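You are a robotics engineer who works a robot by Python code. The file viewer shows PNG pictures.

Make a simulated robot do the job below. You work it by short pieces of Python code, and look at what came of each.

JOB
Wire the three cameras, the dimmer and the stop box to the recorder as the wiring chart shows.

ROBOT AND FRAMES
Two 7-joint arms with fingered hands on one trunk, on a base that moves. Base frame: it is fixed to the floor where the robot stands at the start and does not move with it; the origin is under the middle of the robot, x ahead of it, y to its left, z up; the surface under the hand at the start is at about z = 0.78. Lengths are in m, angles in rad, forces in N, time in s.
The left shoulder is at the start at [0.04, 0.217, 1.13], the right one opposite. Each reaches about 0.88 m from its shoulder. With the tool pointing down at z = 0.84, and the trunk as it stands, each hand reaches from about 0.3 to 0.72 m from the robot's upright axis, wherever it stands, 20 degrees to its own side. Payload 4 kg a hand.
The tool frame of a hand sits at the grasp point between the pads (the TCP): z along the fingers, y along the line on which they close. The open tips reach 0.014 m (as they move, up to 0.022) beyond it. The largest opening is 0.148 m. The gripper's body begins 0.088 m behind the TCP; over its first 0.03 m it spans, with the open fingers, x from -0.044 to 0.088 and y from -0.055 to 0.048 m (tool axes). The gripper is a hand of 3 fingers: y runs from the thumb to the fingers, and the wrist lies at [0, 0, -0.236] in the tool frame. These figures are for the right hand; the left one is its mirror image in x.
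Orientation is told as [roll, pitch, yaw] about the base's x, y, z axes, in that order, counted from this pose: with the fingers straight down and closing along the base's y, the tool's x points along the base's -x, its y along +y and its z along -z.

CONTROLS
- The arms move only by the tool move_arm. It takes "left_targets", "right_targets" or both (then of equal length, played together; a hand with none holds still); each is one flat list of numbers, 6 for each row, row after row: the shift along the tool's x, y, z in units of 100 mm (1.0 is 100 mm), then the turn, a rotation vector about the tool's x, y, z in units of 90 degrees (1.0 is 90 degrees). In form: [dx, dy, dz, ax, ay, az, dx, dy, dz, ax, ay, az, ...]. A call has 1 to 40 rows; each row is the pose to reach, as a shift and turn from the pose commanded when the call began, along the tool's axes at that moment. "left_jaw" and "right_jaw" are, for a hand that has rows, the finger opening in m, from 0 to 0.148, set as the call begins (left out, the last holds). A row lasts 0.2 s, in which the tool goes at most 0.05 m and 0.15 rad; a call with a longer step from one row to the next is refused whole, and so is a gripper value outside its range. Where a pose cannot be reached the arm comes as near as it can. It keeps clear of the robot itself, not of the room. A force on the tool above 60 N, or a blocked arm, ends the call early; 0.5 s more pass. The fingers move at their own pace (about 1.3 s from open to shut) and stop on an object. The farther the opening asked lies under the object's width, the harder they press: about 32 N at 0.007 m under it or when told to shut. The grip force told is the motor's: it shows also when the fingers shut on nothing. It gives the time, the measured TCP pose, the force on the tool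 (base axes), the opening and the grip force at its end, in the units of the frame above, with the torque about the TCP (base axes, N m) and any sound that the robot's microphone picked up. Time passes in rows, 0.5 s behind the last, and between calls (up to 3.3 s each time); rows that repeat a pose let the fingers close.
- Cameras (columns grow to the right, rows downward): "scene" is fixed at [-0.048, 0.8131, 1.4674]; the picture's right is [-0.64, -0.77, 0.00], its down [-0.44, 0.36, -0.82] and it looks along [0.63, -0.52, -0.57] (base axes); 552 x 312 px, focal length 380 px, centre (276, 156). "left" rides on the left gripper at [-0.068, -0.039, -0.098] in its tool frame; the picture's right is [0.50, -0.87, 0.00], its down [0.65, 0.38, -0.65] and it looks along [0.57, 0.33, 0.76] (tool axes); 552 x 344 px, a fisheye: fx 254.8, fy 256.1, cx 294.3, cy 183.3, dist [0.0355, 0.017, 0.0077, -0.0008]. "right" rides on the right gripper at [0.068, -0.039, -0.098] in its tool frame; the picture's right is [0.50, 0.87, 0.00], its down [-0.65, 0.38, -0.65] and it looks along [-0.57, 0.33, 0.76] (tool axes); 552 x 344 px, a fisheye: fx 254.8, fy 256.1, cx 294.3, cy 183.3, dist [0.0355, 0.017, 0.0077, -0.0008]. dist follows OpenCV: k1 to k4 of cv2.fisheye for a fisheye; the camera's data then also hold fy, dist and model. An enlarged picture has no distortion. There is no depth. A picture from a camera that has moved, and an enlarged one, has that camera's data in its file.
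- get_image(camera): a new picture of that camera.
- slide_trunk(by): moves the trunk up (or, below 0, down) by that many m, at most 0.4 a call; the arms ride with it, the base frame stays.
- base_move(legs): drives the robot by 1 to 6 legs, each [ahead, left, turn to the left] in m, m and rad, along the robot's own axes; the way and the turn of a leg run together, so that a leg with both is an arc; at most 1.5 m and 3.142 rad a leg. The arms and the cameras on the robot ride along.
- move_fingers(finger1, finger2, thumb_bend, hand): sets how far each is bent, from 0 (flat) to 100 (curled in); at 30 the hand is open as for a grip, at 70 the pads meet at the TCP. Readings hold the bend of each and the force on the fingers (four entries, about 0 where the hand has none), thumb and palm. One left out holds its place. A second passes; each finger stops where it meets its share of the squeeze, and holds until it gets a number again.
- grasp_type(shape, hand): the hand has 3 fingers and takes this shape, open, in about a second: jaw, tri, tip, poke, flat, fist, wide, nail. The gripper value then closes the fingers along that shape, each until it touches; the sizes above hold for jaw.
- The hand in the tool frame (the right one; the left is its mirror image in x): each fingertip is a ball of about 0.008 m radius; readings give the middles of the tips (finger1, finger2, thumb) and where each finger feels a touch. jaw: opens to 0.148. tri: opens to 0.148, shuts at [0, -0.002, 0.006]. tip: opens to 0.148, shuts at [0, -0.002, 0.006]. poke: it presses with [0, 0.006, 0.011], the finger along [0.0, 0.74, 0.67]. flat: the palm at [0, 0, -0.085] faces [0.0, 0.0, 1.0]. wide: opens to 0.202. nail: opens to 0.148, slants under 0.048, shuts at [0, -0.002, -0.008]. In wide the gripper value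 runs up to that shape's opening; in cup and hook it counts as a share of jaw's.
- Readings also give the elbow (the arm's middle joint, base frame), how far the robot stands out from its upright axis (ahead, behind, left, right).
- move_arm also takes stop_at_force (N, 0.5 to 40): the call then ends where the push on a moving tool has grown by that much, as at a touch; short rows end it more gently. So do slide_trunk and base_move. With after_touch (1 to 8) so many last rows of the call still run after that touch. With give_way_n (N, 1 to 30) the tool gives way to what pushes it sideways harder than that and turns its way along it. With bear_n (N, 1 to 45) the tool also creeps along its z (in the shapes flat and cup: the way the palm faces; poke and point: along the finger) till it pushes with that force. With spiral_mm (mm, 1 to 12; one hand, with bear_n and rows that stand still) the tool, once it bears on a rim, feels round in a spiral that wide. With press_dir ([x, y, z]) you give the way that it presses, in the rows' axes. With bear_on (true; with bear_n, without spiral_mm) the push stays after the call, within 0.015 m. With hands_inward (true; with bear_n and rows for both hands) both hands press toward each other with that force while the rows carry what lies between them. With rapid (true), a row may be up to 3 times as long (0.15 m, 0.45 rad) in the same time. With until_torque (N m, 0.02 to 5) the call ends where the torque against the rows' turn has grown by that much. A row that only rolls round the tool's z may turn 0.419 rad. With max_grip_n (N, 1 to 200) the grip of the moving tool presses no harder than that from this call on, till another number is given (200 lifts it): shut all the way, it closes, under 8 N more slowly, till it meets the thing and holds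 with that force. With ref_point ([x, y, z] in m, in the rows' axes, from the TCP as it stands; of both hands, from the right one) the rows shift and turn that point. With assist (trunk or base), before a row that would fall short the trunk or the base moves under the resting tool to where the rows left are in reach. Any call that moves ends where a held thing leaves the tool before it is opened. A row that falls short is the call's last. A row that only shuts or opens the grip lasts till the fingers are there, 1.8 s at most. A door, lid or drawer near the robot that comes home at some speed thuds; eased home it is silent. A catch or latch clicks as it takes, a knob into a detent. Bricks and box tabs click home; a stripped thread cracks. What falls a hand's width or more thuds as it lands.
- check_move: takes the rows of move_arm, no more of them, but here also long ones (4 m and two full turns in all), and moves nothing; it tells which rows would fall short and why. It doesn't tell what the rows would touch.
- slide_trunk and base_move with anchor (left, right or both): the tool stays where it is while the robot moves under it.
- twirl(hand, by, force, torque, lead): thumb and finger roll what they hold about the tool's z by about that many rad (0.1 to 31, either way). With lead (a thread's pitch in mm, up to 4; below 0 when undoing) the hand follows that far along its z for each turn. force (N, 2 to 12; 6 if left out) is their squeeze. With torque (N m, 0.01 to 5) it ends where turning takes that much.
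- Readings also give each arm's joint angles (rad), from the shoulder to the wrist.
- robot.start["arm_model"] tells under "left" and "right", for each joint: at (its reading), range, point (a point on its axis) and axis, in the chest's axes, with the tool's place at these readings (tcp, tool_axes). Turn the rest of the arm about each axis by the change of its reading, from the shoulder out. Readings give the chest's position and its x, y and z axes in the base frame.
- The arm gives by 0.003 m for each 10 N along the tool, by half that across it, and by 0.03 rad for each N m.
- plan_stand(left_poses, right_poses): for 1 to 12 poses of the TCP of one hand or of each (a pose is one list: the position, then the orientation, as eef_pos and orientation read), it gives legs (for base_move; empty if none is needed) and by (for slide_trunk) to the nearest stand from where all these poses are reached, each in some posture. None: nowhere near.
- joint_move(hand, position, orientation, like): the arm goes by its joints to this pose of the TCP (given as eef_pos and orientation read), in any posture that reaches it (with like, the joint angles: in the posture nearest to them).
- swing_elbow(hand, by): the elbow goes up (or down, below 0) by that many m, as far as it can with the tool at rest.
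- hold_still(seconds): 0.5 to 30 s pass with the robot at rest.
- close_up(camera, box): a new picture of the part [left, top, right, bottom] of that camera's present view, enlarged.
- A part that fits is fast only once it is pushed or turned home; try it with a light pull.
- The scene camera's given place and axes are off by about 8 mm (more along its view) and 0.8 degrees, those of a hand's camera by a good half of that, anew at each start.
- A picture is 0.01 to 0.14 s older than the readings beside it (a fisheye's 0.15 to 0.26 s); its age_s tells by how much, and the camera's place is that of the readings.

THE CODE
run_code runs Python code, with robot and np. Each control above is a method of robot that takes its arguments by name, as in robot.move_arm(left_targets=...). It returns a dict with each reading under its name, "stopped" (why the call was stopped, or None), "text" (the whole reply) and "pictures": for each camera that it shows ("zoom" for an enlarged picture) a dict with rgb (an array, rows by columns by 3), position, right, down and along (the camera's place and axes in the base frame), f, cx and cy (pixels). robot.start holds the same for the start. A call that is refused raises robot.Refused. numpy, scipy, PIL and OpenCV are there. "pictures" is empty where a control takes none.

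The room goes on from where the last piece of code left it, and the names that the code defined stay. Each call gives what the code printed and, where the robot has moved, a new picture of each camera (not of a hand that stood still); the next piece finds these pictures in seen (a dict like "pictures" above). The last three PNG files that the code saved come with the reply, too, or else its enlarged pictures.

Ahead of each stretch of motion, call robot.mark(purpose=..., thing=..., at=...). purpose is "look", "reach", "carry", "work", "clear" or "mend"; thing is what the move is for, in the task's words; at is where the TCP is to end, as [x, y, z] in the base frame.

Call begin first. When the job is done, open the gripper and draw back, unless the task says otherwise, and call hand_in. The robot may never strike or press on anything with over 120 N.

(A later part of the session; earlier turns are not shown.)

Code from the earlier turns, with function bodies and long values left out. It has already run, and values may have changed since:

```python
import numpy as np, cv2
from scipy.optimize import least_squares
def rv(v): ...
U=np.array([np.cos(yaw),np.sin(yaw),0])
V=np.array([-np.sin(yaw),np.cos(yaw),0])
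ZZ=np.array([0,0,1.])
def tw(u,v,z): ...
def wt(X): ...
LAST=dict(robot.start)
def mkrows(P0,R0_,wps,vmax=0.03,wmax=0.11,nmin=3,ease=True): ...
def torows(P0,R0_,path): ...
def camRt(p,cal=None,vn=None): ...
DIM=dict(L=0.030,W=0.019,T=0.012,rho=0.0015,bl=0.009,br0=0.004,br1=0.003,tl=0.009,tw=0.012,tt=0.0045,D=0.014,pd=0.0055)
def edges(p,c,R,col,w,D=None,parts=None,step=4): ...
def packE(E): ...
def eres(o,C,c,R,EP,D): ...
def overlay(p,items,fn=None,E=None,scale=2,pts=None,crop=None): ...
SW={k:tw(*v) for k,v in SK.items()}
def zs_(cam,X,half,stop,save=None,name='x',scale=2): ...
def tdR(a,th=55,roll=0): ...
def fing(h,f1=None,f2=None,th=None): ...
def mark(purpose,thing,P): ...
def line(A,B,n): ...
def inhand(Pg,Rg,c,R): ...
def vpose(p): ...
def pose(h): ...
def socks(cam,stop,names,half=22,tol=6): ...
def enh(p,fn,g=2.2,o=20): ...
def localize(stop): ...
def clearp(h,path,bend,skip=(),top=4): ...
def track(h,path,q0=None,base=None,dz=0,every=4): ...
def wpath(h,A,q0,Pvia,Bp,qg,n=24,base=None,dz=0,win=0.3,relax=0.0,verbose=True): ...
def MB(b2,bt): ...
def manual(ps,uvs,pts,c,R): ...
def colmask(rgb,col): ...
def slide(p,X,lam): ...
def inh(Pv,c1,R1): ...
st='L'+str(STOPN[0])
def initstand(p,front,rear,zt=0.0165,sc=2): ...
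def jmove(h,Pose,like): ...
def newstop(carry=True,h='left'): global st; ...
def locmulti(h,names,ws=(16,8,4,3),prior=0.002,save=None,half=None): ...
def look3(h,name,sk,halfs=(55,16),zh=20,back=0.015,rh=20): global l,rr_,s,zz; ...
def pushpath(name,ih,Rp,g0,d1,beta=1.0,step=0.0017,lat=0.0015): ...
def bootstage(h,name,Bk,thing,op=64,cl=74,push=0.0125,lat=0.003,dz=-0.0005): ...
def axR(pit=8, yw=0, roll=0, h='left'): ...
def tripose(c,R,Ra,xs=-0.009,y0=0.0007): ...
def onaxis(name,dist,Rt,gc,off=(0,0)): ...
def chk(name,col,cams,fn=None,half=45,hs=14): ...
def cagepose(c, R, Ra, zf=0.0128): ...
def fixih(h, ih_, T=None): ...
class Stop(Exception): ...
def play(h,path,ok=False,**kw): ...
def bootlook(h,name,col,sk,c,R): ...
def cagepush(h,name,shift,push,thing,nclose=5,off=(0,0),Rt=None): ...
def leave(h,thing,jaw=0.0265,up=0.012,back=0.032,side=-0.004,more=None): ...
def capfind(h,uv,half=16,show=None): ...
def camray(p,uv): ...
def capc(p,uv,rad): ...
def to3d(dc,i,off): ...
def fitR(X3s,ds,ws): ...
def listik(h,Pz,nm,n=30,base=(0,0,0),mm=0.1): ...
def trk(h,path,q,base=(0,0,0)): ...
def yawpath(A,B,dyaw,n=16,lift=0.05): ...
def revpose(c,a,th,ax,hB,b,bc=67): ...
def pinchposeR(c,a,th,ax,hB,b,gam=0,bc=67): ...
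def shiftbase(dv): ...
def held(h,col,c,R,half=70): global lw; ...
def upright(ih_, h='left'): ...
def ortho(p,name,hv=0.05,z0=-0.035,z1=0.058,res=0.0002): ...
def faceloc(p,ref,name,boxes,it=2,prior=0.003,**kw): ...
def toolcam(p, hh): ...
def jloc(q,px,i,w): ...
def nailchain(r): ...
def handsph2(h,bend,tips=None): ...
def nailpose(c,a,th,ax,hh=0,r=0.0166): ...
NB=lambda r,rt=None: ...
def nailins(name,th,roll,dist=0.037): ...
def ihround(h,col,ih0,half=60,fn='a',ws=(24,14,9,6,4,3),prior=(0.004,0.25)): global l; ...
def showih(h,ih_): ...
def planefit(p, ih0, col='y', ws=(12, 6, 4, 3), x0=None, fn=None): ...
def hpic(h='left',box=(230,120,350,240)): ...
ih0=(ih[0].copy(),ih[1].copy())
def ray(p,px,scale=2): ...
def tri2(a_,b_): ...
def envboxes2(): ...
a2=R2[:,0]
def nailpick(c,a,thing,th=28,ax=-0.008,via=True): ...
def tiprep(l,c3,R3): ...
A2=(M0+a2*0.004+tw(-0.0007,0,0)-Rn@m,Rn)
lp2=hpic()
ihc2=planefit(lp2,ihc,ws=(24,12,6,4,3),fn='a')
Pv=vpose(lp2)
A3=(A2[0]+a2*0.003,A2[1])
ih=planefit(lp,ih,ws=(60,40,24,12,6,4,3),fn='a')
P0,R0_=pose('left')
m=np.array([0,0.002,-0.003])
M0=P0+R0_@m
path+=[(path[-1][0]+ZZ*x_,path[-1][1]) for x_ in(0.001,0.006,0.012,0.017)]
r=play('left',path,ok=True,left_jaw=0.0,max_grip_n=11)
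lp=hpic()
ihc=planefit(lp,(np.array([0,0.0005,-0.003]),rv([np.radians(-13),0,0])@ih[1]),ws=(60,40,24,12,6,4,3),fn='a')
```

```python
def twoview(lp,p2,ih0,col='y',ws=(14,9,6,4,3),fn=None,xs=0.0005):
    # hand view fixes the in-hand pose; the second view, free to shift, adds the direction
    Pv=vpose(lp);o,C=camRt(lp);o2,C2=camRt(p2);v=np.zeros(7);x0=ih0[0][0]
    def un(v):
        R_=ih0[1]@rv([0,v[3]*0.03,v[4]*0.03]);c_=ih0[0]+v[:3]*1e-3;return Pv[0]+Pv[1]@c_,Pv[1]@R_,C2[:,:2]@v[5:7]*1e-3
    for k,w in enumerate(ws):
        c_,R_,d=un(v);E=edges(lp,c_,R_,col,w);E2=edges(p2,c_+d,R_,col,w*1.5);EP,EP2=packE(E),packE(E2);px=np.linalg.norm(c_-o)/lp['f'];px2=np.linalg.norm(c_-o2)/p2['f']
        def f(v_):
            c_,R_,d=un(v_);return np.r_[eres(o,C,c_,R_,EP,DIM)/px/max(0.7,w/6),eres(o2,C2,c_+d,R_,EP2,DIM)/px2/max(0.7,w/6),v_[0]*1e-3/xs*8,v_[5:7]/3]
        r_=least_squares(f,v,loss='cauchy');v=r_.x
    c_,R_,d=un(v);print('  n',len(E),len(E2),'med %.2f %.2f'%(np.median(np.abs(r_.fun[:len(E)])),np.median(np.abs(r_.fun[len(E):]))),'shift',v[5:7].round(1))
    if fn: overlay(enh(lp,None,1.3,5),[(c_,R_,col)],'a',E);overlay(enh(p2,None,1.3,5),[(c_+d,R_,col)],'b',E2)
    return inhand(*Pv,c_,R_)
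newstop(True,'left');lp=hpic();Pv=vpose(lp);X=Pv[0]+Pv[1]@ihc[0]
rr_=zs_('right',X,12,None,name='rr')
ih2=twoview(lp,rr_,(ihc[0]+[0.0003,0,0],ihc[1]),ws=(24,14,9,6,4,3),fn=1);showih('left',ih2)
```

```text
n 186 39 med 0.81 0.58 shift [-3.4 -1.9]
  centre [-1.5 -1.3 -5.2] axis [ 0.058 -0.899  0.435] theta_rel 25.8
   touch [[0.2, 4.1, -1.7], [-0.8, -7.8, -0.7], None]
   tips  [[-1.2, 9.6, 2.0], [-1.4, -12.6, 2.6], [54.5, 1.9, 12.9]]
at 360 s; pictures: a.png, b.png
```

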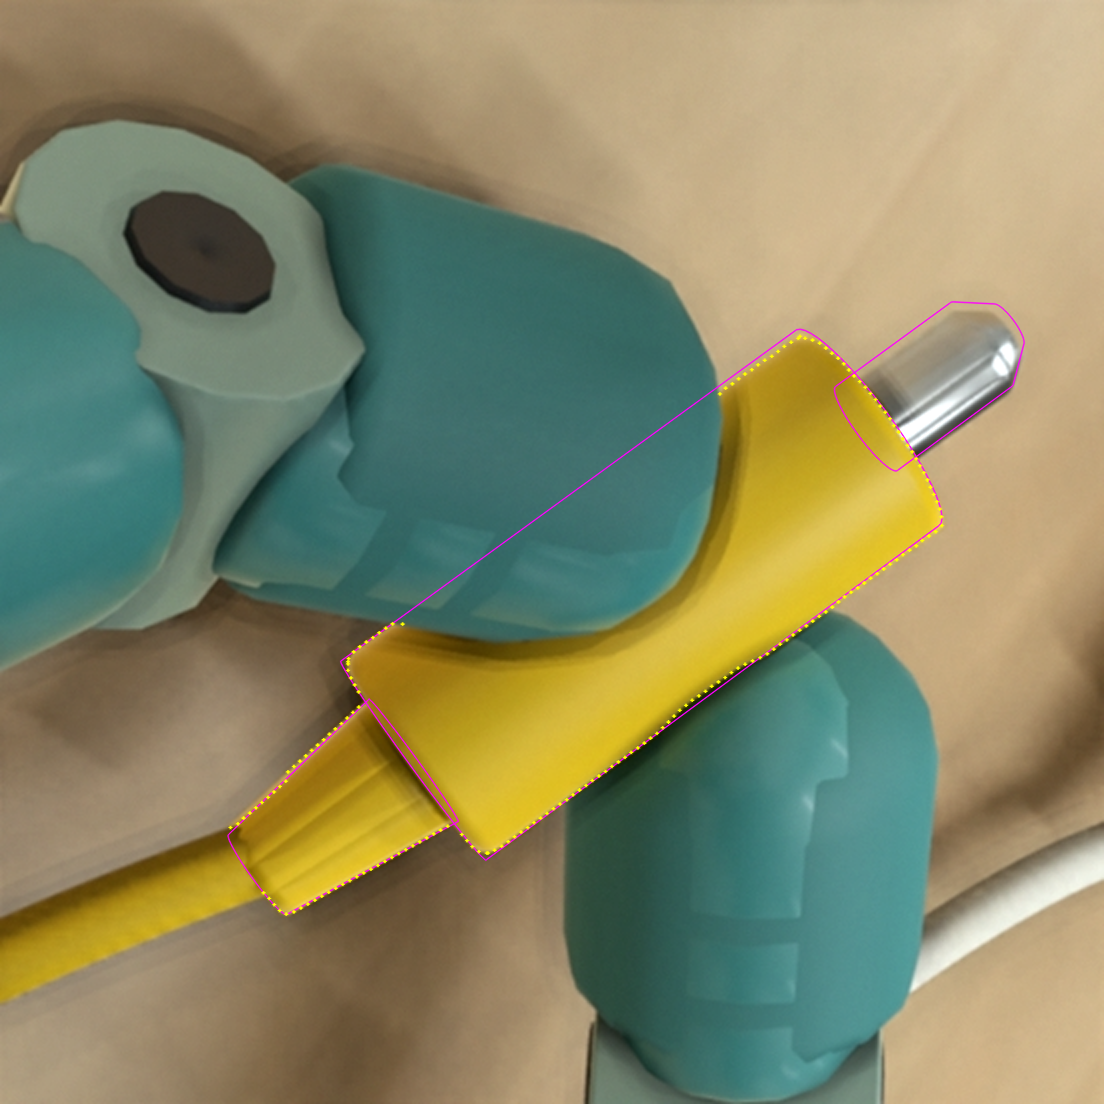

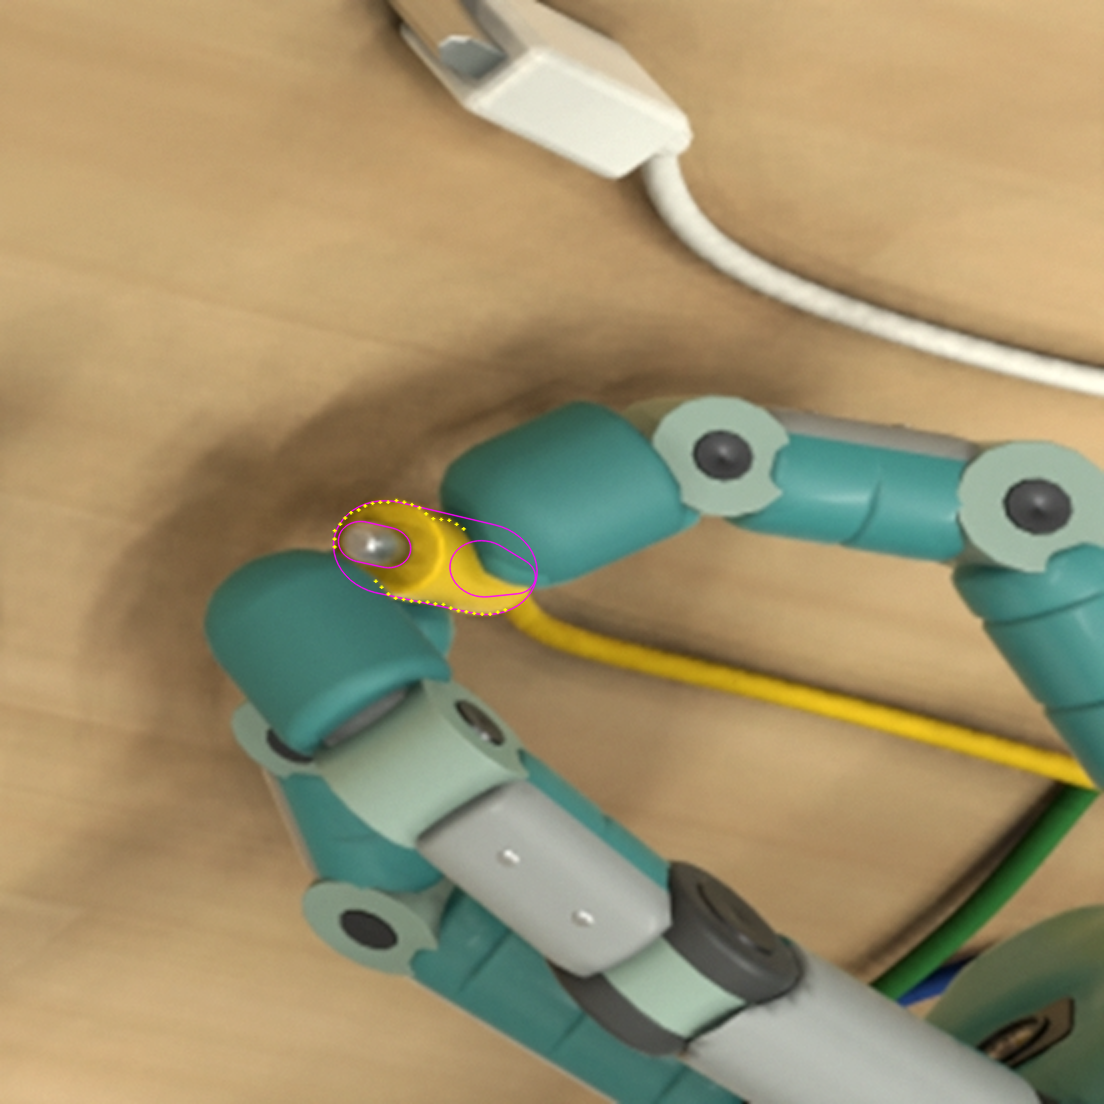

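```python
r=fing('left',th=0);print(r.get('left_touch'))
if r['left_bend'][2]>3: r=fing('left',th=0)
lp=hpic();ih3=planefit(lp,(np.array([0,-0.0005,-0.0035]),ih2[1]),ws=(24,12,6,4,3),fn='a');showih('left',ih3)
```

```text
t 362.9 stopped None | uvz [0.4601 0.0224 0.7993] F(uvz) [-0.6  0.6 -0.1] T [-0.02  0.01  0.01] w 0.0791 gf 4.8
   q [1.511, 0.925, -2.002, 1.941, -1.381, 0.611, -0.981] elb [0.386 0.414 1.098] bend [73.0, 73.0, 13.0] ff [5.2, 5.3, 0.1, 0.0, 0.0, 0.0] tips [[-0.0112, -0.0016, -0.0073], [0.0111, -0.0009, -0.0077], [0.0006, -0.0947, -0.0014]]
[[-0.0063, -0.0007, -0.0046], [0.0057, -0.0002, -0.0057], None]
t 363.8 stopped None | uvz [0.4601 0.0224 0.7993] F(uvz) [-0.1  0.9  0.1] T [ 0.02 -0.   -0.04] w 0.0953 gf 4.7
   q [1.511, 0.925, -2.002, 1.941, -1.381, 0.611, -0.981] elb [0.386 0.414 1.098] bend [73.0, 73.0, 1.0] ff [5.2, 5.2, 0.0, 0.1, 0.1, 0.1] tips [[-0.0112, -0.0016, -0.0073], [0.0111, -0.0009, -0.0077], [-0.0005, -0.1111, -0.0142]]
  theta_rel 27.1  pads along -8.64 up -1.74  n 178 med 0.80
  centre [ 0.  -0.7 -2.2] axis [ 0.058 -0.889  0.455] theta_rel 27.1
   touch [[-1.6, 5.4, 2.9], [-1.9, -6.2, 3.5], None]
   tips  [[-2.2, 11.1, 4.9], [-1.7, -11.2, 5.0], [92.6, 5.9, 61.0]]
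at 364 s; pictures: scene, left, a.png
```

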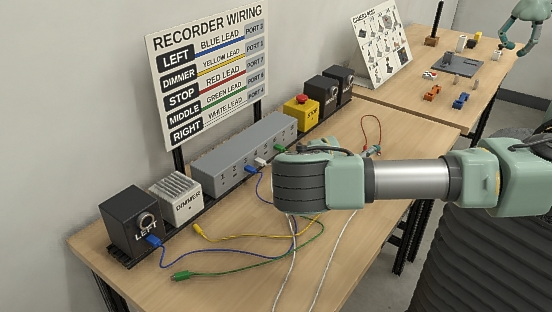

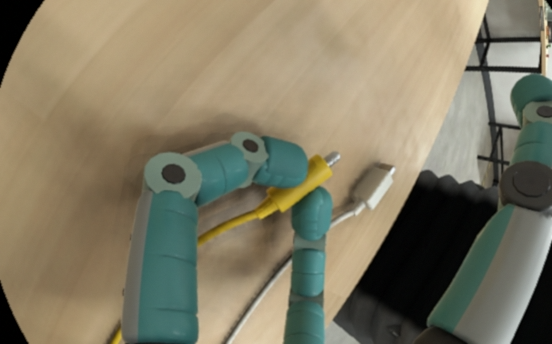

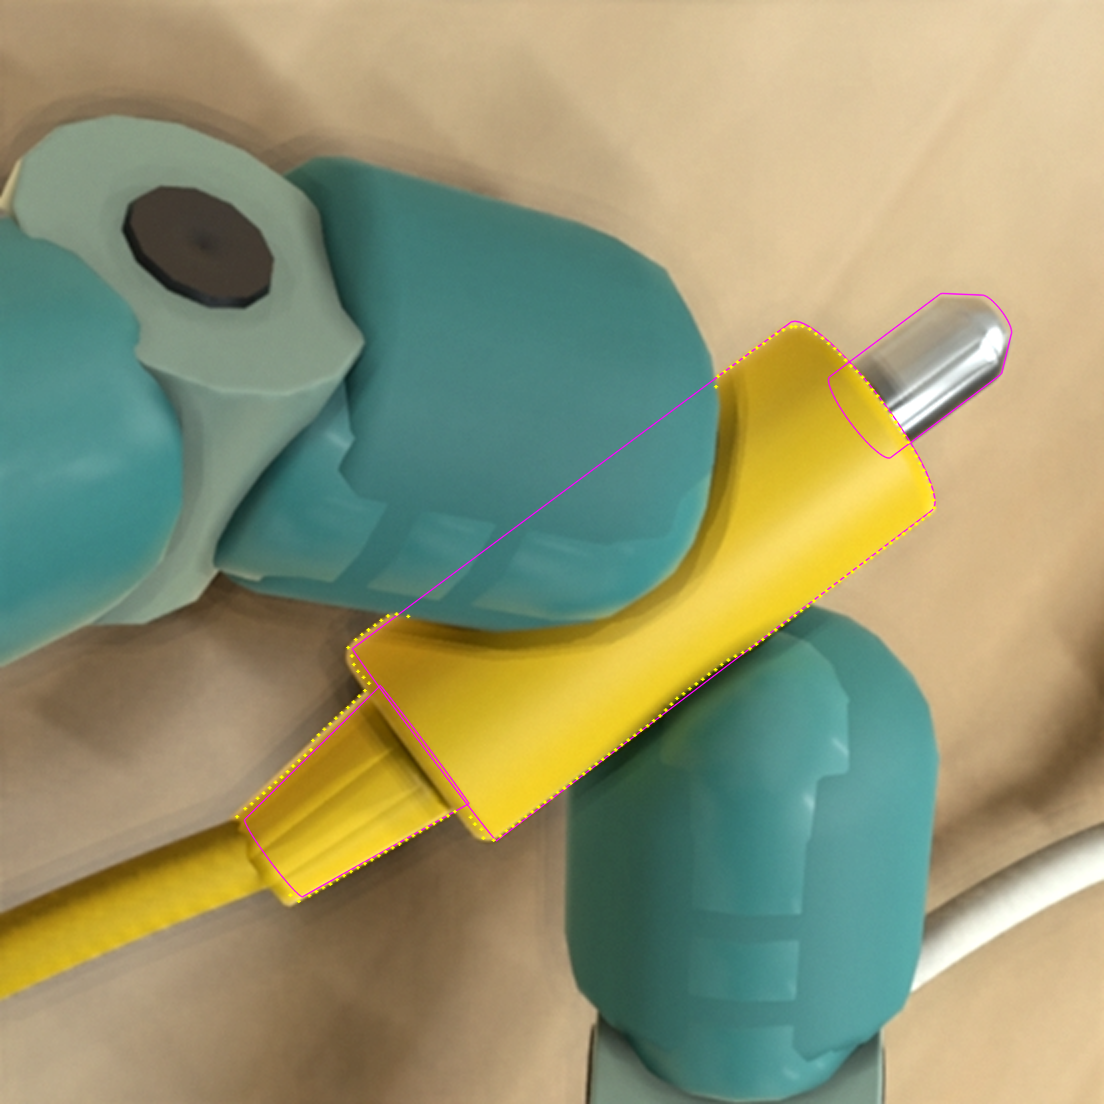

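```python
A=pose('left')
r=play('left',[A]*4,ok=True,max_grip_n=26);print(r.get('left_touch'))
lp=hpic();ih4=planefit(lp,ih3,ws=(24,12,6,4,3),fn='a');showih('left',ih4)
```

```text
t 364.7 stopped None | uvz [0.4601 0.0224 0.7993] F(uvz) [-0.2  0.3  1.1] T [ 0.01 -0.    0.  ] w 0.0953 gf 5.4
   q [1.511, 0.925, -2.002, 1.941, -1.381, 0.611, -0.981] elb [0.386 0.414 1.098] bend [73.0, 73.0, 1.0] ff [5.1, 5.1, 0.0, 0.1, 0.0, 0.1] tips [[-0.0112, -0.0016, -0.0073], [0.0111, -0.0009, -0.0077], [-0.0005, -0.1111, -0.0142]]
   > left joints allow a turn about the tool's z of: [1.92, -4.712]
   err mm(uvz) [-0. -0.  0.] deg [-0.  0.  0.] rows 4
[[-0.0064, -0.0016, -0.0055], [0.0053, 0.0003, -0.0064], None]
  theta_rel 27.1  pads along -8.64 up -1.75  n 177 med 0.81
  centre [ 0.  -0.7 -2.2] axis [ 0.058 -0.889  0.455] theta_rel 27.1
   touch [[-1.1, 6.3, 3.3], [-2.5, -5.5, 3.3], None]
   tips  [[-2.2, 11.1, 4.9], [-1.7, -11.2, 5.0], [92.6, 5.9, 61.0]]
at 365 s; pictures: scene, a.png
```

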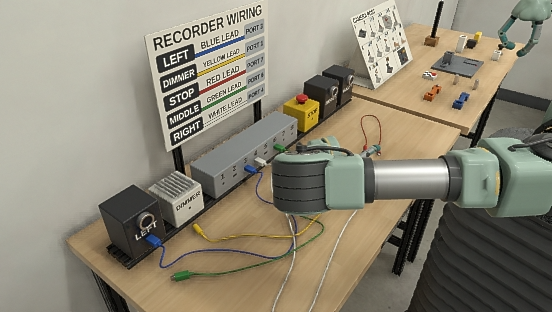

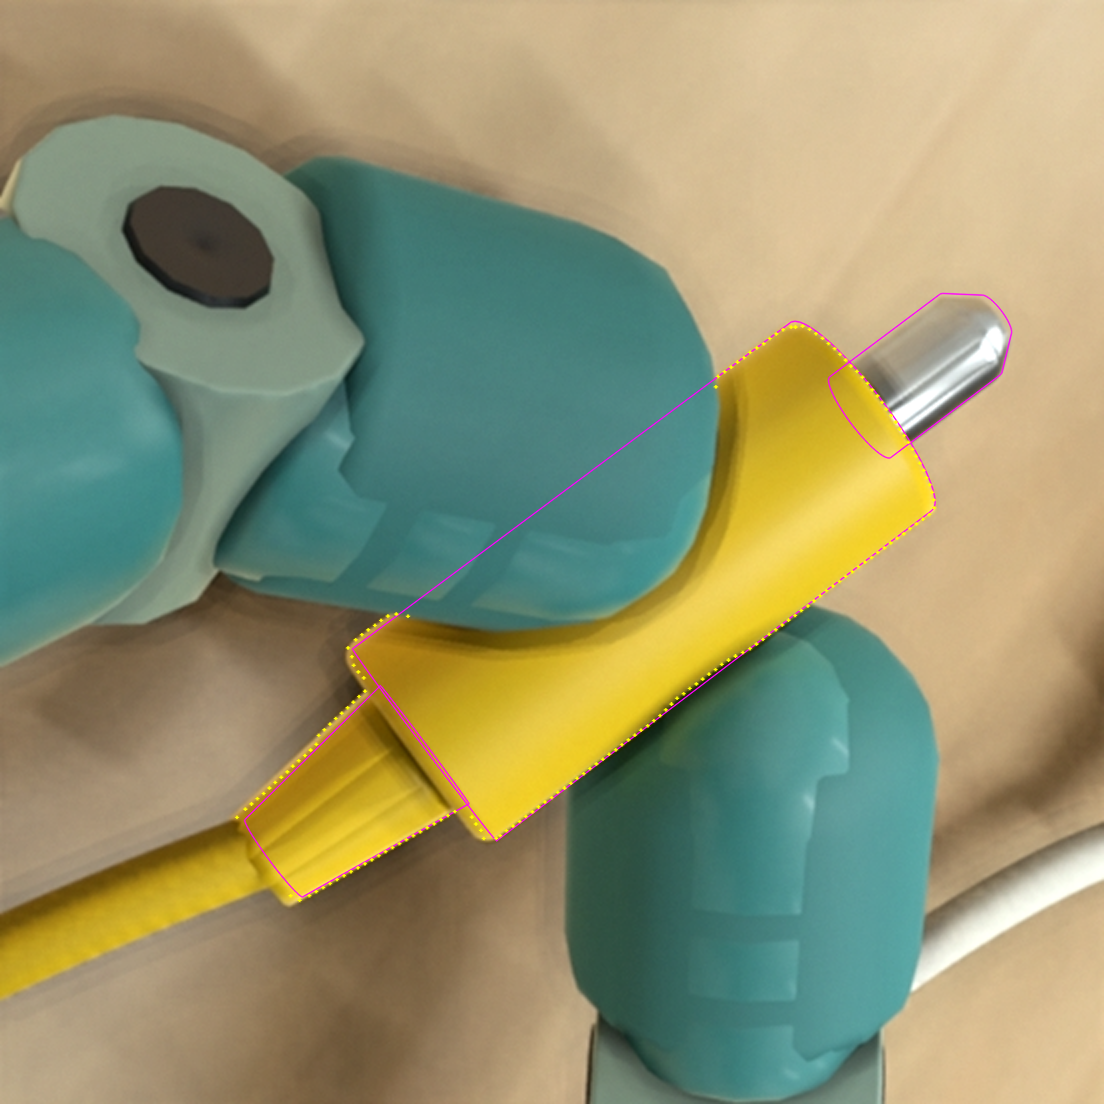

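```python
P0,R0_=pose('left');A4=(A3[0]+ZZ*0.001,A3[1])
mark('mend',"yellow lead's other plug",A4[0])
r=play('left',line((P0,R0_),(A4[0]+ZZ*0.004,A4[1]),4)+[A4],ok=True);print(r.get('left_touch'))
ax_=A4[1]@ih4[1][:,0];ax_[2]=0;ax_/=np.linalg.norm(ax_);Rn=tdR(ax_,26);m=np.array([0,0.0078,-0.0046])
A5=(A3[0]+A3[1]@m+ax_*0.006-Rn@m,Rn)
r=play('left',[A4,(A4[0]+ZZ*0.001,A4[1]),(A5[0]+ZZ*0.002,Rn),(A5[0]+ZZ*0.002,Rn),A5,A5,A5],ok=True,left_jaw=0.021,max_grip_n=200);print(r.get('left_touch'))
lp=hpic();ih=planefit(lp,(np.array([0,0.0049,-0.0033]),rv([np.radians(1.3),0,0])@ih0[1]),ws=(60,40,24,12,6,4,3),fn='a');showih('left',ih)
```

```text
t 366.2 stopped None | uvz [0.4605 0.0238 0.7854] F(uvz) [0.8 0.2 0.5] T [ 0.02 -0.03  0.03] w 0.0953 gf 4.8
   q [1.707, 0.744, -2.208, 1.977, -1.695, 0.698, -0.565] elb [0.419 0.357 1.145] bend [73.0, 73.0, 1.0] ff [5.1, 5.1, 0.1, 0.0, 0.1, 0.0] tips [[-0.0112, -0.0016, -0.0073], [0.0111, -0.0009, -0.0077], [-0.0005, -0.1111, -0.0142]]
   > left joints allow a turn about the tool's z of: [2.443, -3.665]
   err mm(uvz) [0.4 1.1 1. ] deg [-0.04  0.02  0.04] rows 5
[[-0.0061, -0.0008, -0.0056], [0.0059, 0.0002, -0.0065], None]
t 370.2 stopped None | uvz [0.4584 0.0183 0.7868] F(uvz) [0.3 0.4 3.7] T [ 0.03 -0.06  0.  ] w 0.0193 gf 0.0
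   q [1.7, 0.728, -2.196, 1.955, -1.641, 0.716, -0.665] elb [0.419 0.352 1.143] bend [70.0, 70.0, 58.0] ff [2.9, 0.9, 0.0, 0.0, 0.0, 0.0] tips [[-0.0153, 0.0083, -0.0074], [0.0162, 0.0079, -0.008], [-0.0001, -0.0174, -0.0084]]
   > left joints allow a turn about the tool's z of: [2.269, -3.665]
   err mm(uvz) [-0.3  0.3  2.4] deg [ 0.11 -0.01 -0.15] rows 7
[[-0.016, 0.0139, -0.0003], [0.0159, 0.0143, -0.001], None]
  theta_rel 28.1  pads along 2.01 up 1.35  n 194 med 1.42
  centre [ 0.  10.2 -4.4] axis [ 0.019 -0.882  0.47 ] theta_rel 28.1
   touch [[-1.7, 16.0, -5.3], [-1.7, -15.9, -4.9], None]
   tips  [[-0.0, 15.3, 3.6], [0.6, -16.2, 4.3], [22.5, 0.5, 16.6]]
at 370 s; pictures: scene, left, a.png
```

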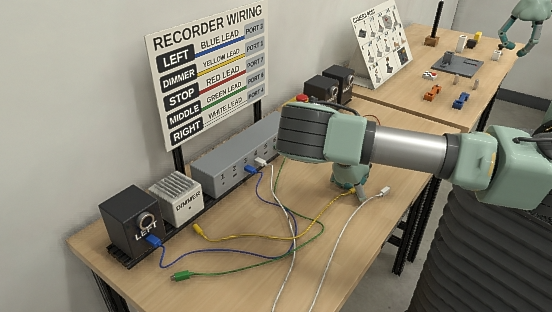

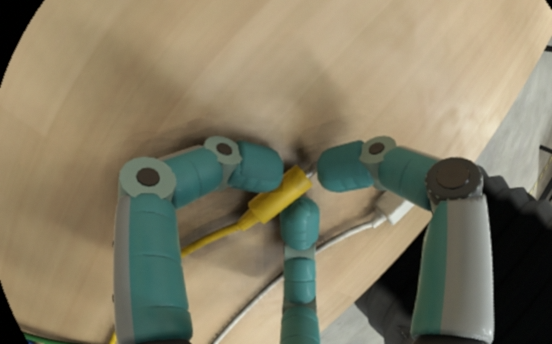

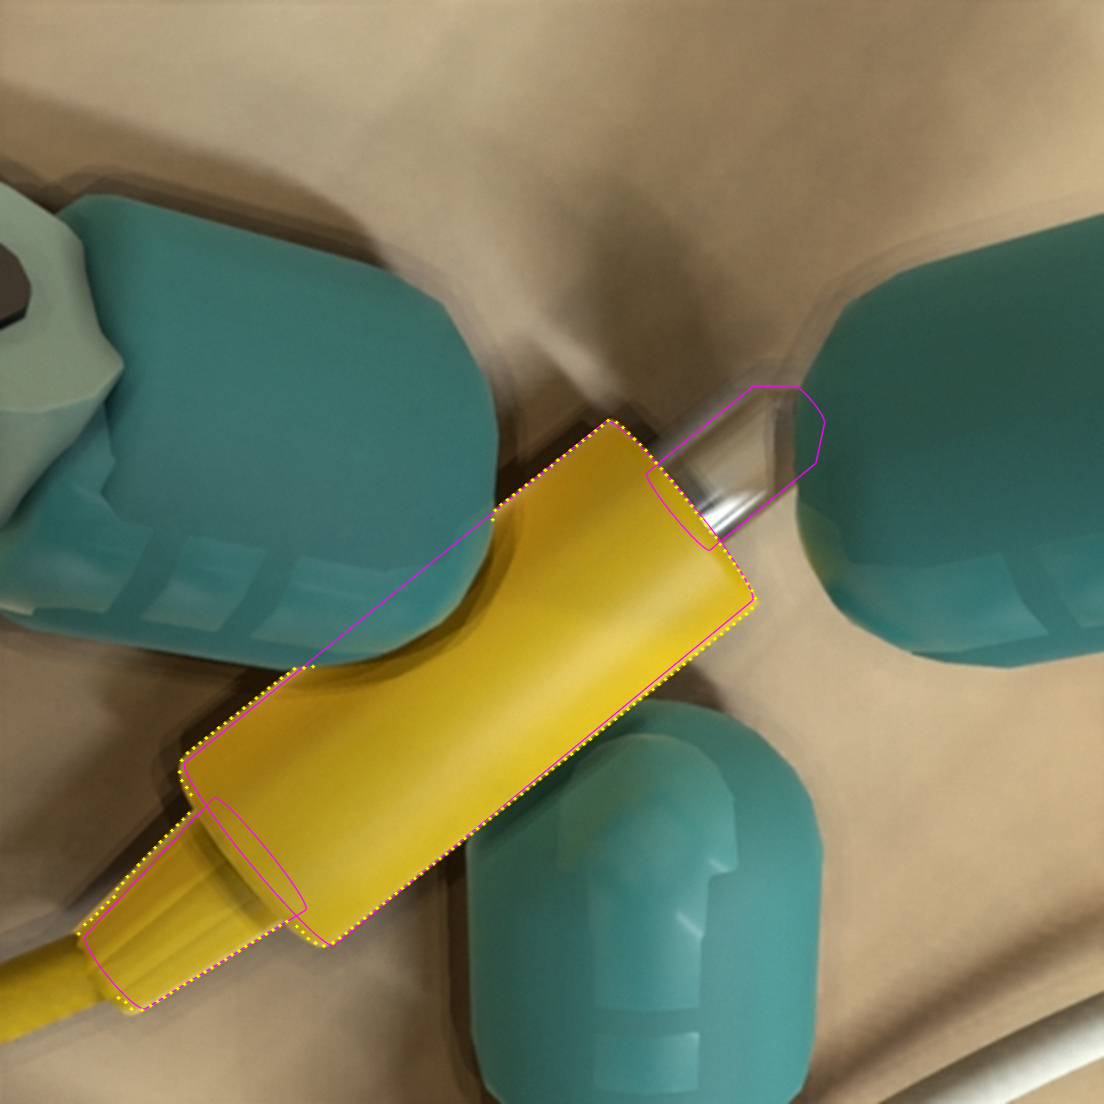

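```python
A=(A5[0]-ax_*0.0045,A5[1])
r=play('left',[A]*4,ok=True,left_jaw=0.0,max_grip_n=5);print(r.get('left_touch'))
lp=hpic();ih=planefit(lp,(np.array([0,0.007,-0.0044]),ih[1]),ws=(50,30,18,12,6,4,3),fn='b');showih('left',ih)
if min(r['left_finger forces'][:2])>2:
    B=(A[0]+ZZ*0.014,A[1]);mark('carry',"yellow lead's plug to port 1",SW[1]-U*0.03)
    r=play('left',line(A,B,3)+[B],ok=True,left_jaw=0.0,max_grip_n=22);print(r.get('left_touch'))
    lp=hpic();ihc=planefit(lp,(ih[0],rv([np.radians(-9),0,0])@ih[1]),ws=(40,24,12,6,4,3),fn='a');showih('left',ihc)
```

```text
t 371.3 stopped None | uvz [0.4587 0.0227 0.7852] F(uvz) [-0.6 -1.   3.4] T [-0.02  0.03  0.01] w 0.0129 gf 5.5
   q [1.696, 0.74, -2.196, 1.953, -1.632, 0.717, -0.688] elb [0.419 0.354 1.143] bend [72.0, 72.0, 60.0] ff [3.7, 3.4, 0.0, 0.0, 3.9, 0.0] tips [[-0.0112, 0.0054, -0.0092], [0.0119, 0.0062, -0.009], [0.0001, -0.0126, -0.0094]]
   > left joints allow a turn about the tool's z of: [2.269, -3.665]
   err mm(uvz) [-0.6 -0.1 -1.6] deg [0.11 0.15 0.05] rows 4
[[-0.0055, 0.0068, -0.0059], [0.0077, 0.0071, -0.007], [0.0007, -0.0087, -0.0038]]
  theta_rel 27.9  pads along 1.49 up -0.29  n 159 med 1.40
  centre [ 0.   9.  -5.6] axis [ 0.019 -0.883  0.468] theta_rel 27.9
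   touch [[1.7, 5.5, 1.3], [1.1, -7.7, 2.2], [16.5, -0.4, 6.7]]
   tips  [[1.2, 11.2, 4.9], [1.1, -11.9, 4.3], [17.3, 0.2, 13.5]]
t 372.4 stopped None | uvz [0.4584 0.0228 0.7969] F(uvz) [ 0.2 -0.   0.9] T [0.02 0.01 0.01] w 0.0117 gf 21.9
   q [1.724, 0.752, -2.189, 1.97, -1.618, 0.744, -0.696] elb [0.418 0.358 1.149] bend [73.0, 72.0, 61.0] ff [16.5, 16.4, 0.0, 0.1, 16.2, 0.1] tips [[-0.0112, 0.0054, -0.0092], [0.0119, 0.0062, -0.009], [-0.0002, -0.0102, -0.0096]]
   > left joints allow a turn about the tool's z of: [2.269, -3.665]
   err mm(uvz) [-0.3  0.1 -2.3] deg [-0. -0. -0.] rows 4
[[-0.0056, 0.006, -0.003], [0.0054, 0.0074, -0.0027], [0.0001, -0.0056, -0.005]]
  theta_rel 34.4  pads along 2.67 up -0.65  n 156 med 1.32
  centre [ 0.   9.6 -6.6] axis [ 0.019 -0.825  0.565] theta_rel 34.4
   touch [[4.9, 5.7, -1.0], [4.2, -5.3, -2.0], [13.5, 0.2, 7.2]]
   tips  [[1.8, 11.2, 4.5], [1.7, -11.9, 3.9], [14.7, 0.5, 13.6]]
at 372 s; pictures: scene, left, b.png, a.png
```

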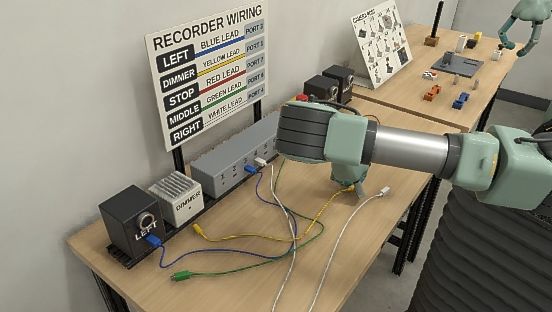

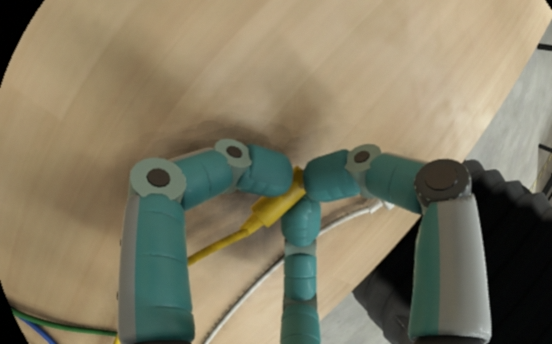

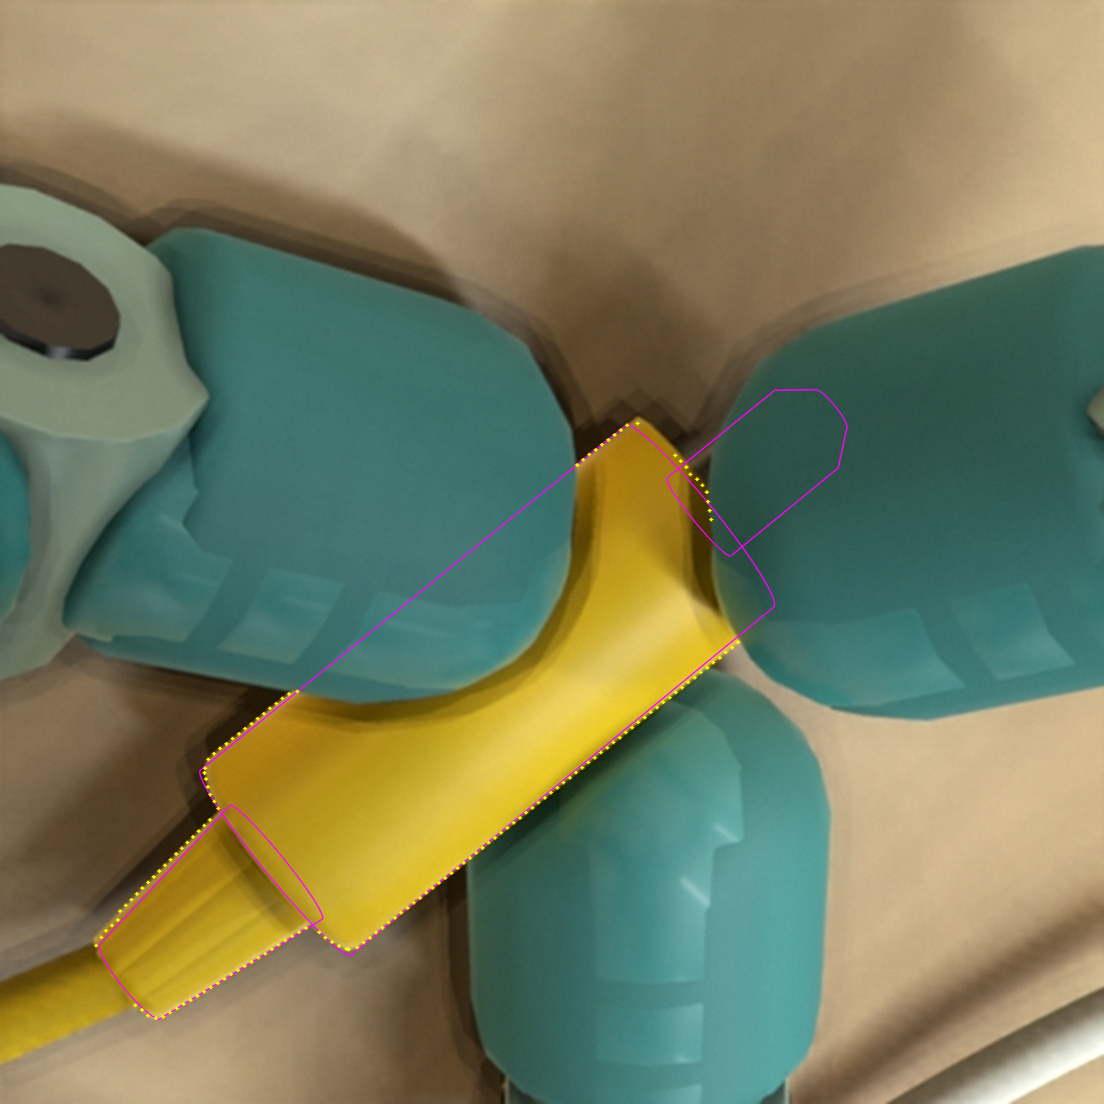

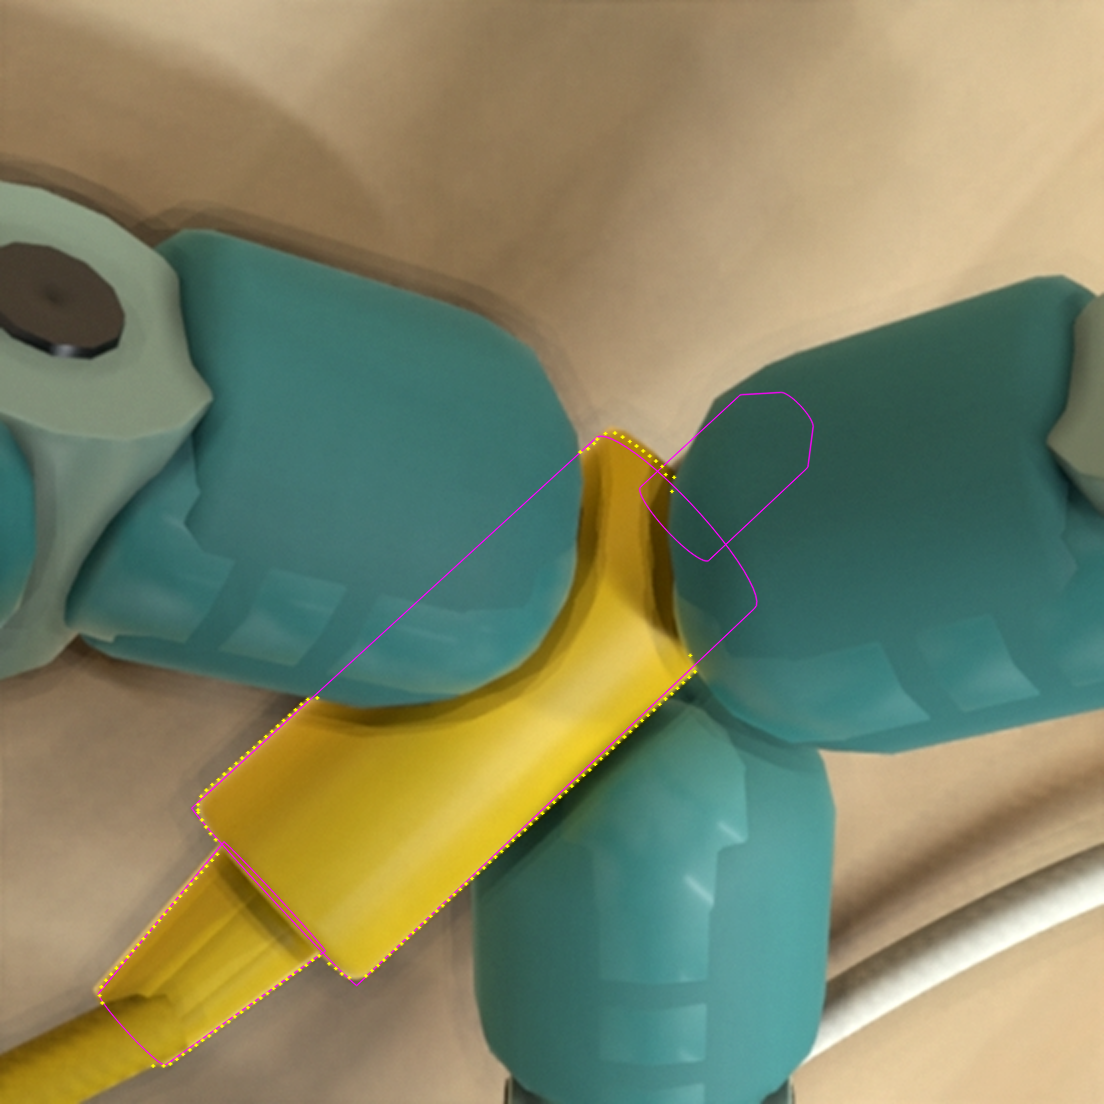

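```python
P0,R0_=pose('left');q0=LAST['left_joint angles']
def nailat(name,ih_,gap,pitch=0,roll=0,off=(0,0)):
    # hand pose that puts the pin's tip `gap` before the socket, the plug `pitch` degrees nose up
    ax=ih_[1][:,0];th=np.degrees(np.arctan2(ax[2],-ax[1]));R_=tdR(U,th);w=R_@ax;R_=rv(np.cross(w,U))@R_
    R_=rv(V*np.radians(-pitch))@rv(U*np.radians(roll))@R_;tip=ih_[0]+ax*0.0241
    return SW[name]-U*gap+V*off[0]+ZZ*off[1]-R_@tip,R_
Pp=nailat(1,ihc,0.095,pitch=2,off=(0,0.012));listik('left',Pp,'pre')
qg=[1.2,1.4,-1.6,2.0,1.0,-0.8,-1.9]
for k in range(2):
    out,qs=wpath('left',(P0,R0_),q0,[tw(0.47,0.05,0.845),tw(0.52,0.17,0.875)],Pp,qg,n=24,verbose=(k==1));qg=qs[-1]
path=mkrows(P0,R0_,out[1::2],vmax=0.04,wmax=0.13)
print(len(path));clearp('left',path[1:],NB(0.013),skip=('y2',));track('left',path,every=3)
print(robot.check_move(left_targets=torows(P0,R0_,path))['text'])
```

```text
pre 10
    [ 0.4   0.71 -0.11  2.02  1.22 -2.08 -1.88] [0.28 0.4  0.89] 0.5
    [ 0.69  1.11 -0.75  2.02  1.21 -1.63 -1.65] [0.29 0.48 1.  ] 0.5
    [ 1.14  1.21 -1.35  2.02  1.16 -1.4  -1.54] [0.31 0.49 1.07] 0.5
    [ 1.66  1.19 -2.01  2.02  1.1  -1.2  -1.42] [0.32 0.48 1.13] 0.5
    [-0.96  2.28  0.28  2.02  0.82 -0.78 -0.99] [0.36 0.42 1.25] 0.19
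    [ 0.41  0.42  0.16  2.02  2.59  2.32 -0.64] [0.28 0.32 0.84] 0.27
    [ 1.29  1.22 -1.55  2.02 -2.75  1.34  0.88] [0.31 0.49 1.09] 0.11
  it 0 end err 0.00 turn 148 deg
   3 [0.47  0.049 0.844] [ 0.05 -0.85 -0.52] [ 1.31  1.14 -1.81  2.   -0.97  0.4  -0.88]
   7 [0.486 0.094 0.863] [ 0.34 -0.86 -0.39] [ 1.08  1.31 -1.65  2.13 -0.77  0.07 -0.94]
   11 [0.509 0.148 0.874] [ 0.58 -0.73 -0.35] [ 1.06  1.42 -1.69  2.21 -0.72 -0.27 -0.95]
   15 [0.535 0.194 0.874] [ 0.75 -0.52 -0.41] [ 1.15  1.45 -1.77  2.28 -0.18 -0.6  -1.1 ]
   19 [0.571 0.235 0.864] [ 0.77 -0.26 -0.59] [ 1.31  1.38 -1.78  2.26  0.47 -0.93 -1.28]
   23 [0.613 0.271 0.846] [ 0.59  0.01 -0.8 ] [ 1.5   1.21 -1.81  2.02  1.12 -1.26 -1.46]
23
   plugs mm: [('w2', 43.7, 'f2dip', 0), ('in3', 94.5, 'f2dip', 21), ('in4', 122.7, 'f2dip', 21), ('y1', 126.7, 'f1dip', 21)]
   clearance mm: [('table', np.float64(17.0), 'f1dist', 0), ('rec', np.float64(78.2), 'thdip', 21), ('dim', np.float64(103.4), 'thpip', 21)]
    2 [ 1.63  0.86 -2.1   1.95 -1.47  0.66 -0.75] elb [0.4  0.39 1.13] m 0.47 dq 0.07
    5 [ 1.46  1.04 -1.93  1.97 -1.2   0.52 -0.81] elb [0.36 0.45 1.1 ] m 0.54 dq 0.09
    8 [ 1.18  1.2  -1.7   2.03 -0.88  0.3  -0.89] elb [0.31 0.49 1.07] m 0.48 dq 0.11
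    11 [ 1.07  1.37 -1.67  2.17 -0.79 -0.1  -0.91] elb [0.26 0.52 1.08] m 0.34 dq 0.14
    14 [ 1.12  1.45 -1.76  2.26 -0.37 -0.5  -1.05] elb [0.24 0.54 1.09] m 0.25 dq 0.21
    17 [ 1.28  1.4  -1.79  2.27  0.34 -0.86 -1.24] elb [0.25 0.53 1.1 ] m 0.24 dq 0.24
    20 [ 1.47  1.26 -1.81  2.1   0.96 -1.18 -1.41] elb [0.3  0.5  1.11] m 0.41 dq 0.17
    22 [ 1.51  1.21 -1.82  2.02  1.12 -1.26 -1.45] elb [0.32 0.49 1.11] m 0.50 dq 0.05
every row is in reach
left fingertips at the last pose, as now bent (base frame): [[0.519, 0.416, 0.851], [0.525, 0.393, 0.851], [0.534, 0.407, 0.862]]
at 372 s; pictures: scene
```

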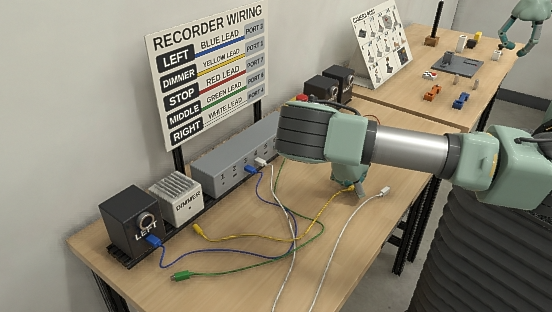

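```python
mark('carry',"yellow lead's plug to port 1",SW[1]-U*0.02)
r=play('left',path);print(r.get('left_touch'))
lp=hpic();ihc=planefit(lp,ihc,ws=(24,12,6,4,3));showih('left',ihc)
if min(r['left_finger forces'][:2])>10:
    r=fing('left',th=0);r=fing('left',th=0);print(r.get('left_touch'))
    newstop(False,'left');lp=hpic()
    ih=planefit(lp,(ihc[0]+[0,-0.004,-0.0005],rv([np.radians(4),0,0])@ihc[1]),ws=(50,30,18,12,6,4,3),fn='a');showih('left',ih)
```

```text
t 377.5 stopped None | uvz [0.6115 0.2711 0.8467] F(uvz) [-0.6 -0.2  0.5] T [-0.03 -0.    0.02] w 0.0102 gf 21.7
   q [1.689, 1.203, -2.03, 2.039, 1.114, -1.204, -1.419] elb [0.316 0.486 1.132] bend [73.0, 73.0, 62.0] ff [20.8, 21.1, 0.0, 0.0, 15.5, 0.0] tips [[-0.0112, 0.0054, -0.0092], [0.0119, 0.0062, -0.009], [-0.0005, -0.0097, -0.0105]]
   > left joints allow a turn about the tool's z of: [1.745, -4.538]
   err mm(uvz) [ 1.1 -1.1  0.7] deg [-0.15  0.03  0.1 ] rows 23
[[-0.0051, 0.0075, -0.0037], [0.005, 0.007, -0.0043], [-0.001, -0.0053, -0.0035]]
  theta_rel 38.9  pads along 2.66 up -1.84  n 153 med 1.62
  centre [ 0.   8.7 -7.7] axis [ 0.019 -0.778  0.628] theta_rel 38.9
   touch [[3.4, 5.2, -2.3], [3.6, -4.9, -1.6], [13.5, 1.3, 5.5]]
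   tips  [[1.4, 11.2, 3.3], [1.4, -11.9, 2.6], [12.6, 0.7, 13.7]]
t 378.7 stopped None | uvz [0.6116 0.271  0.8468] F(uvz) [0.1 0.2 0.1] T [-0.05  0.01  0.01] w 0.0633 gf 12.5
   q [1.689, 1.203, -2.03, 2.037, 1.114, -1.204, -1.419] elb [0.316 0.486 1.132] bend [74.0, 73.0, 36.0] ff [12.1, 12.2, 0.1, 0.0, 0.1, 0.0] tips [[-0.0121, 0.0028, -0.0106], [0.0114, 0.0027, -0.0097], [0.0002, -0.074, -0.0025]]
t 379.8 stopped None | uvz [0.6116 0.2711 0.8468] F(uvz) [0.6 0.5 0.4] T [-0.02  0.03  0.  ] w 0.0989 gf 12.2
   q [1.689, 1.203, -2.03, 2.037, 1.114, -1.204, -1.419] elb [0.316 0.486 1.132] bend [74.0, 73.0, 0.0] ff [12.0, 12.2, 0.0, 0.1, 0.0, 0.0] tips [[-0.0121, 0.0028, -0.0106], [0.0114, 0.0027, -0.0097], [-0.0002, -0.1115, -0.0133]]
[[-0.0054, 0.0043, -0.0071], [0.0059, 0.0041, -0.0065], None]
  theta_rel 32.3  pads along -0.06 up -3.81  n 180 med 0.64
  centre [ 0.   5.7 -7.8] axis [ 0.019 -0.845  0.534] theta_rel 32.3
   touch [[1.5, 5.4, 0.2], [2.2, -5.9, -0.2], None]
   tips  [[0.7, 12.1, 3.9], [1.8, -11.4, 3.2], [96.1, 2.1, 67.2]]
at 380 s; pictures: scene, left, a.png
```

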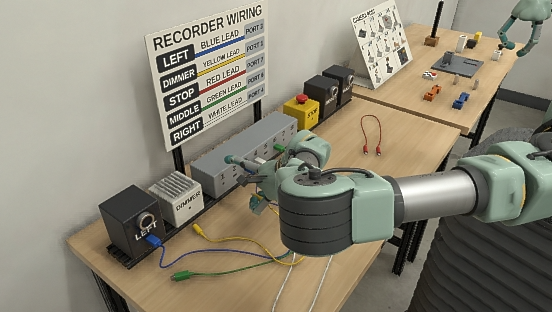

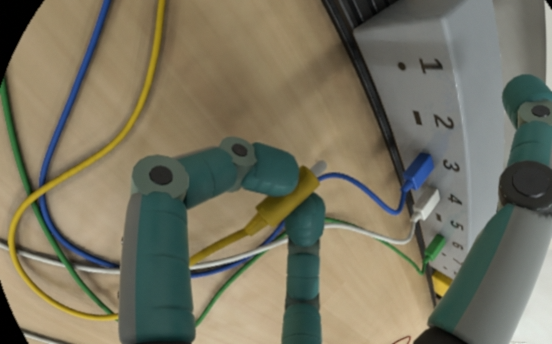

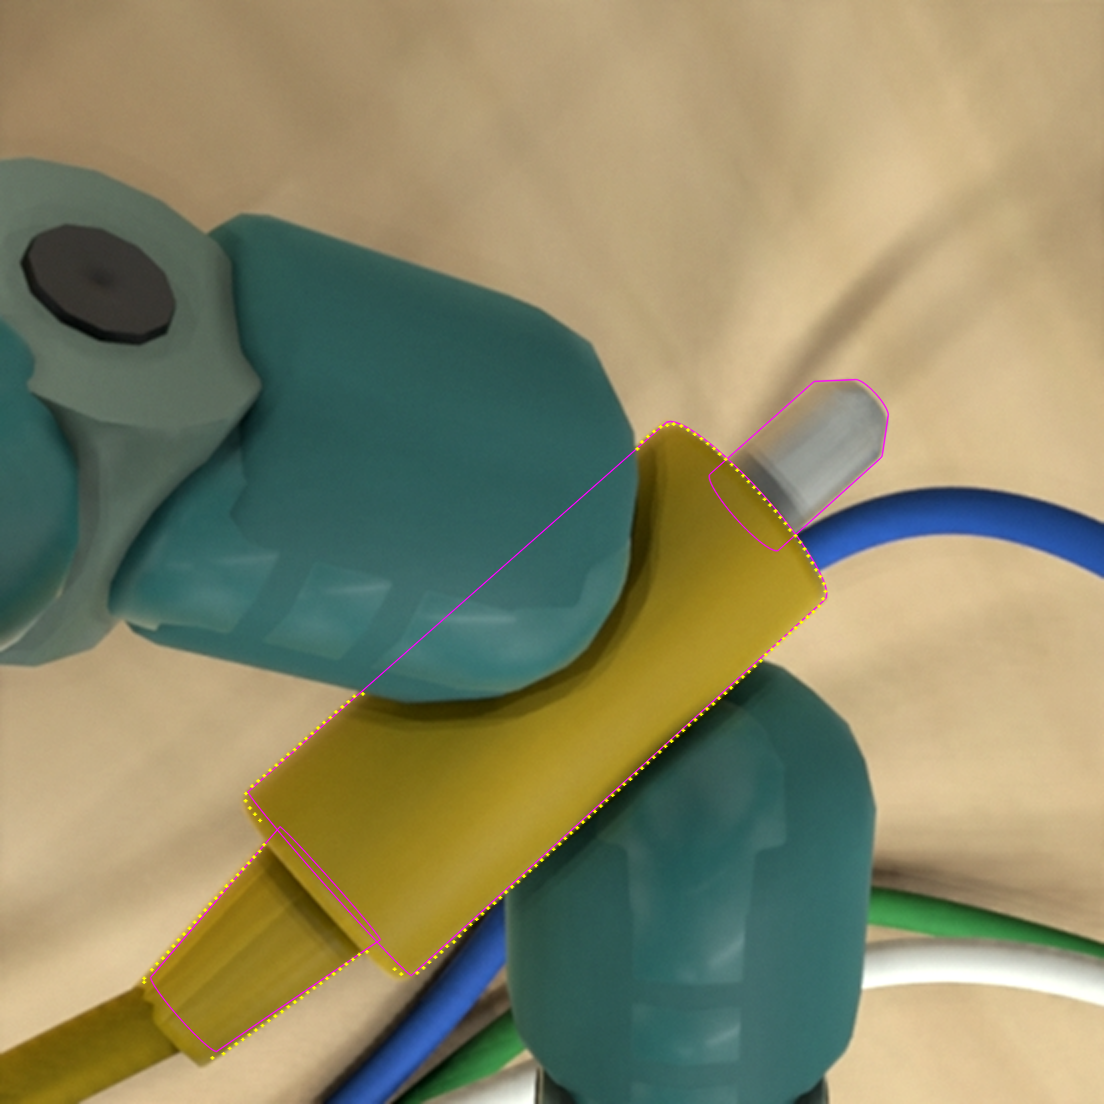

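```python
socks('left',st,[1,2]);localize(st)
lp['stop']=st;Pv=vpose(lp);X=Pv[0]+Pv[1]@ih[0]
s=zs_('scene',X,14,'S',name='s');rr_=zs_('right',X,12,None,name='rr',save='c')
ih2=twoview(lp,s,ih,ws=(20,14,9,6,4,3),fn=1,xs=0.0002);showih('left',ih2)
```

```text
s 1 [-7.3  9.2]  s 2 [-7.2  4.2]
  loc L111 [-0.1 -0.1 -1. ] [0.01 0.03 0.03] res 0.4
  n 186 44 med 0.57 0.29 shift [-0.6  1.1]
  centre [-0.2  5.7 -8.3] axis [ 0.087 -0.794  0.601] theta_rel 37.1
   touch [[1.4, 5.3, -0.1], [2.9, -5.9, -0.5], None]
   tips  [[-0.1, 11.9, 3.6], [2.6, -11.5, 2.9], [90.1, 7.8, 74.7]]
at 380 s; pictures: c.png, a.png, b.png
```

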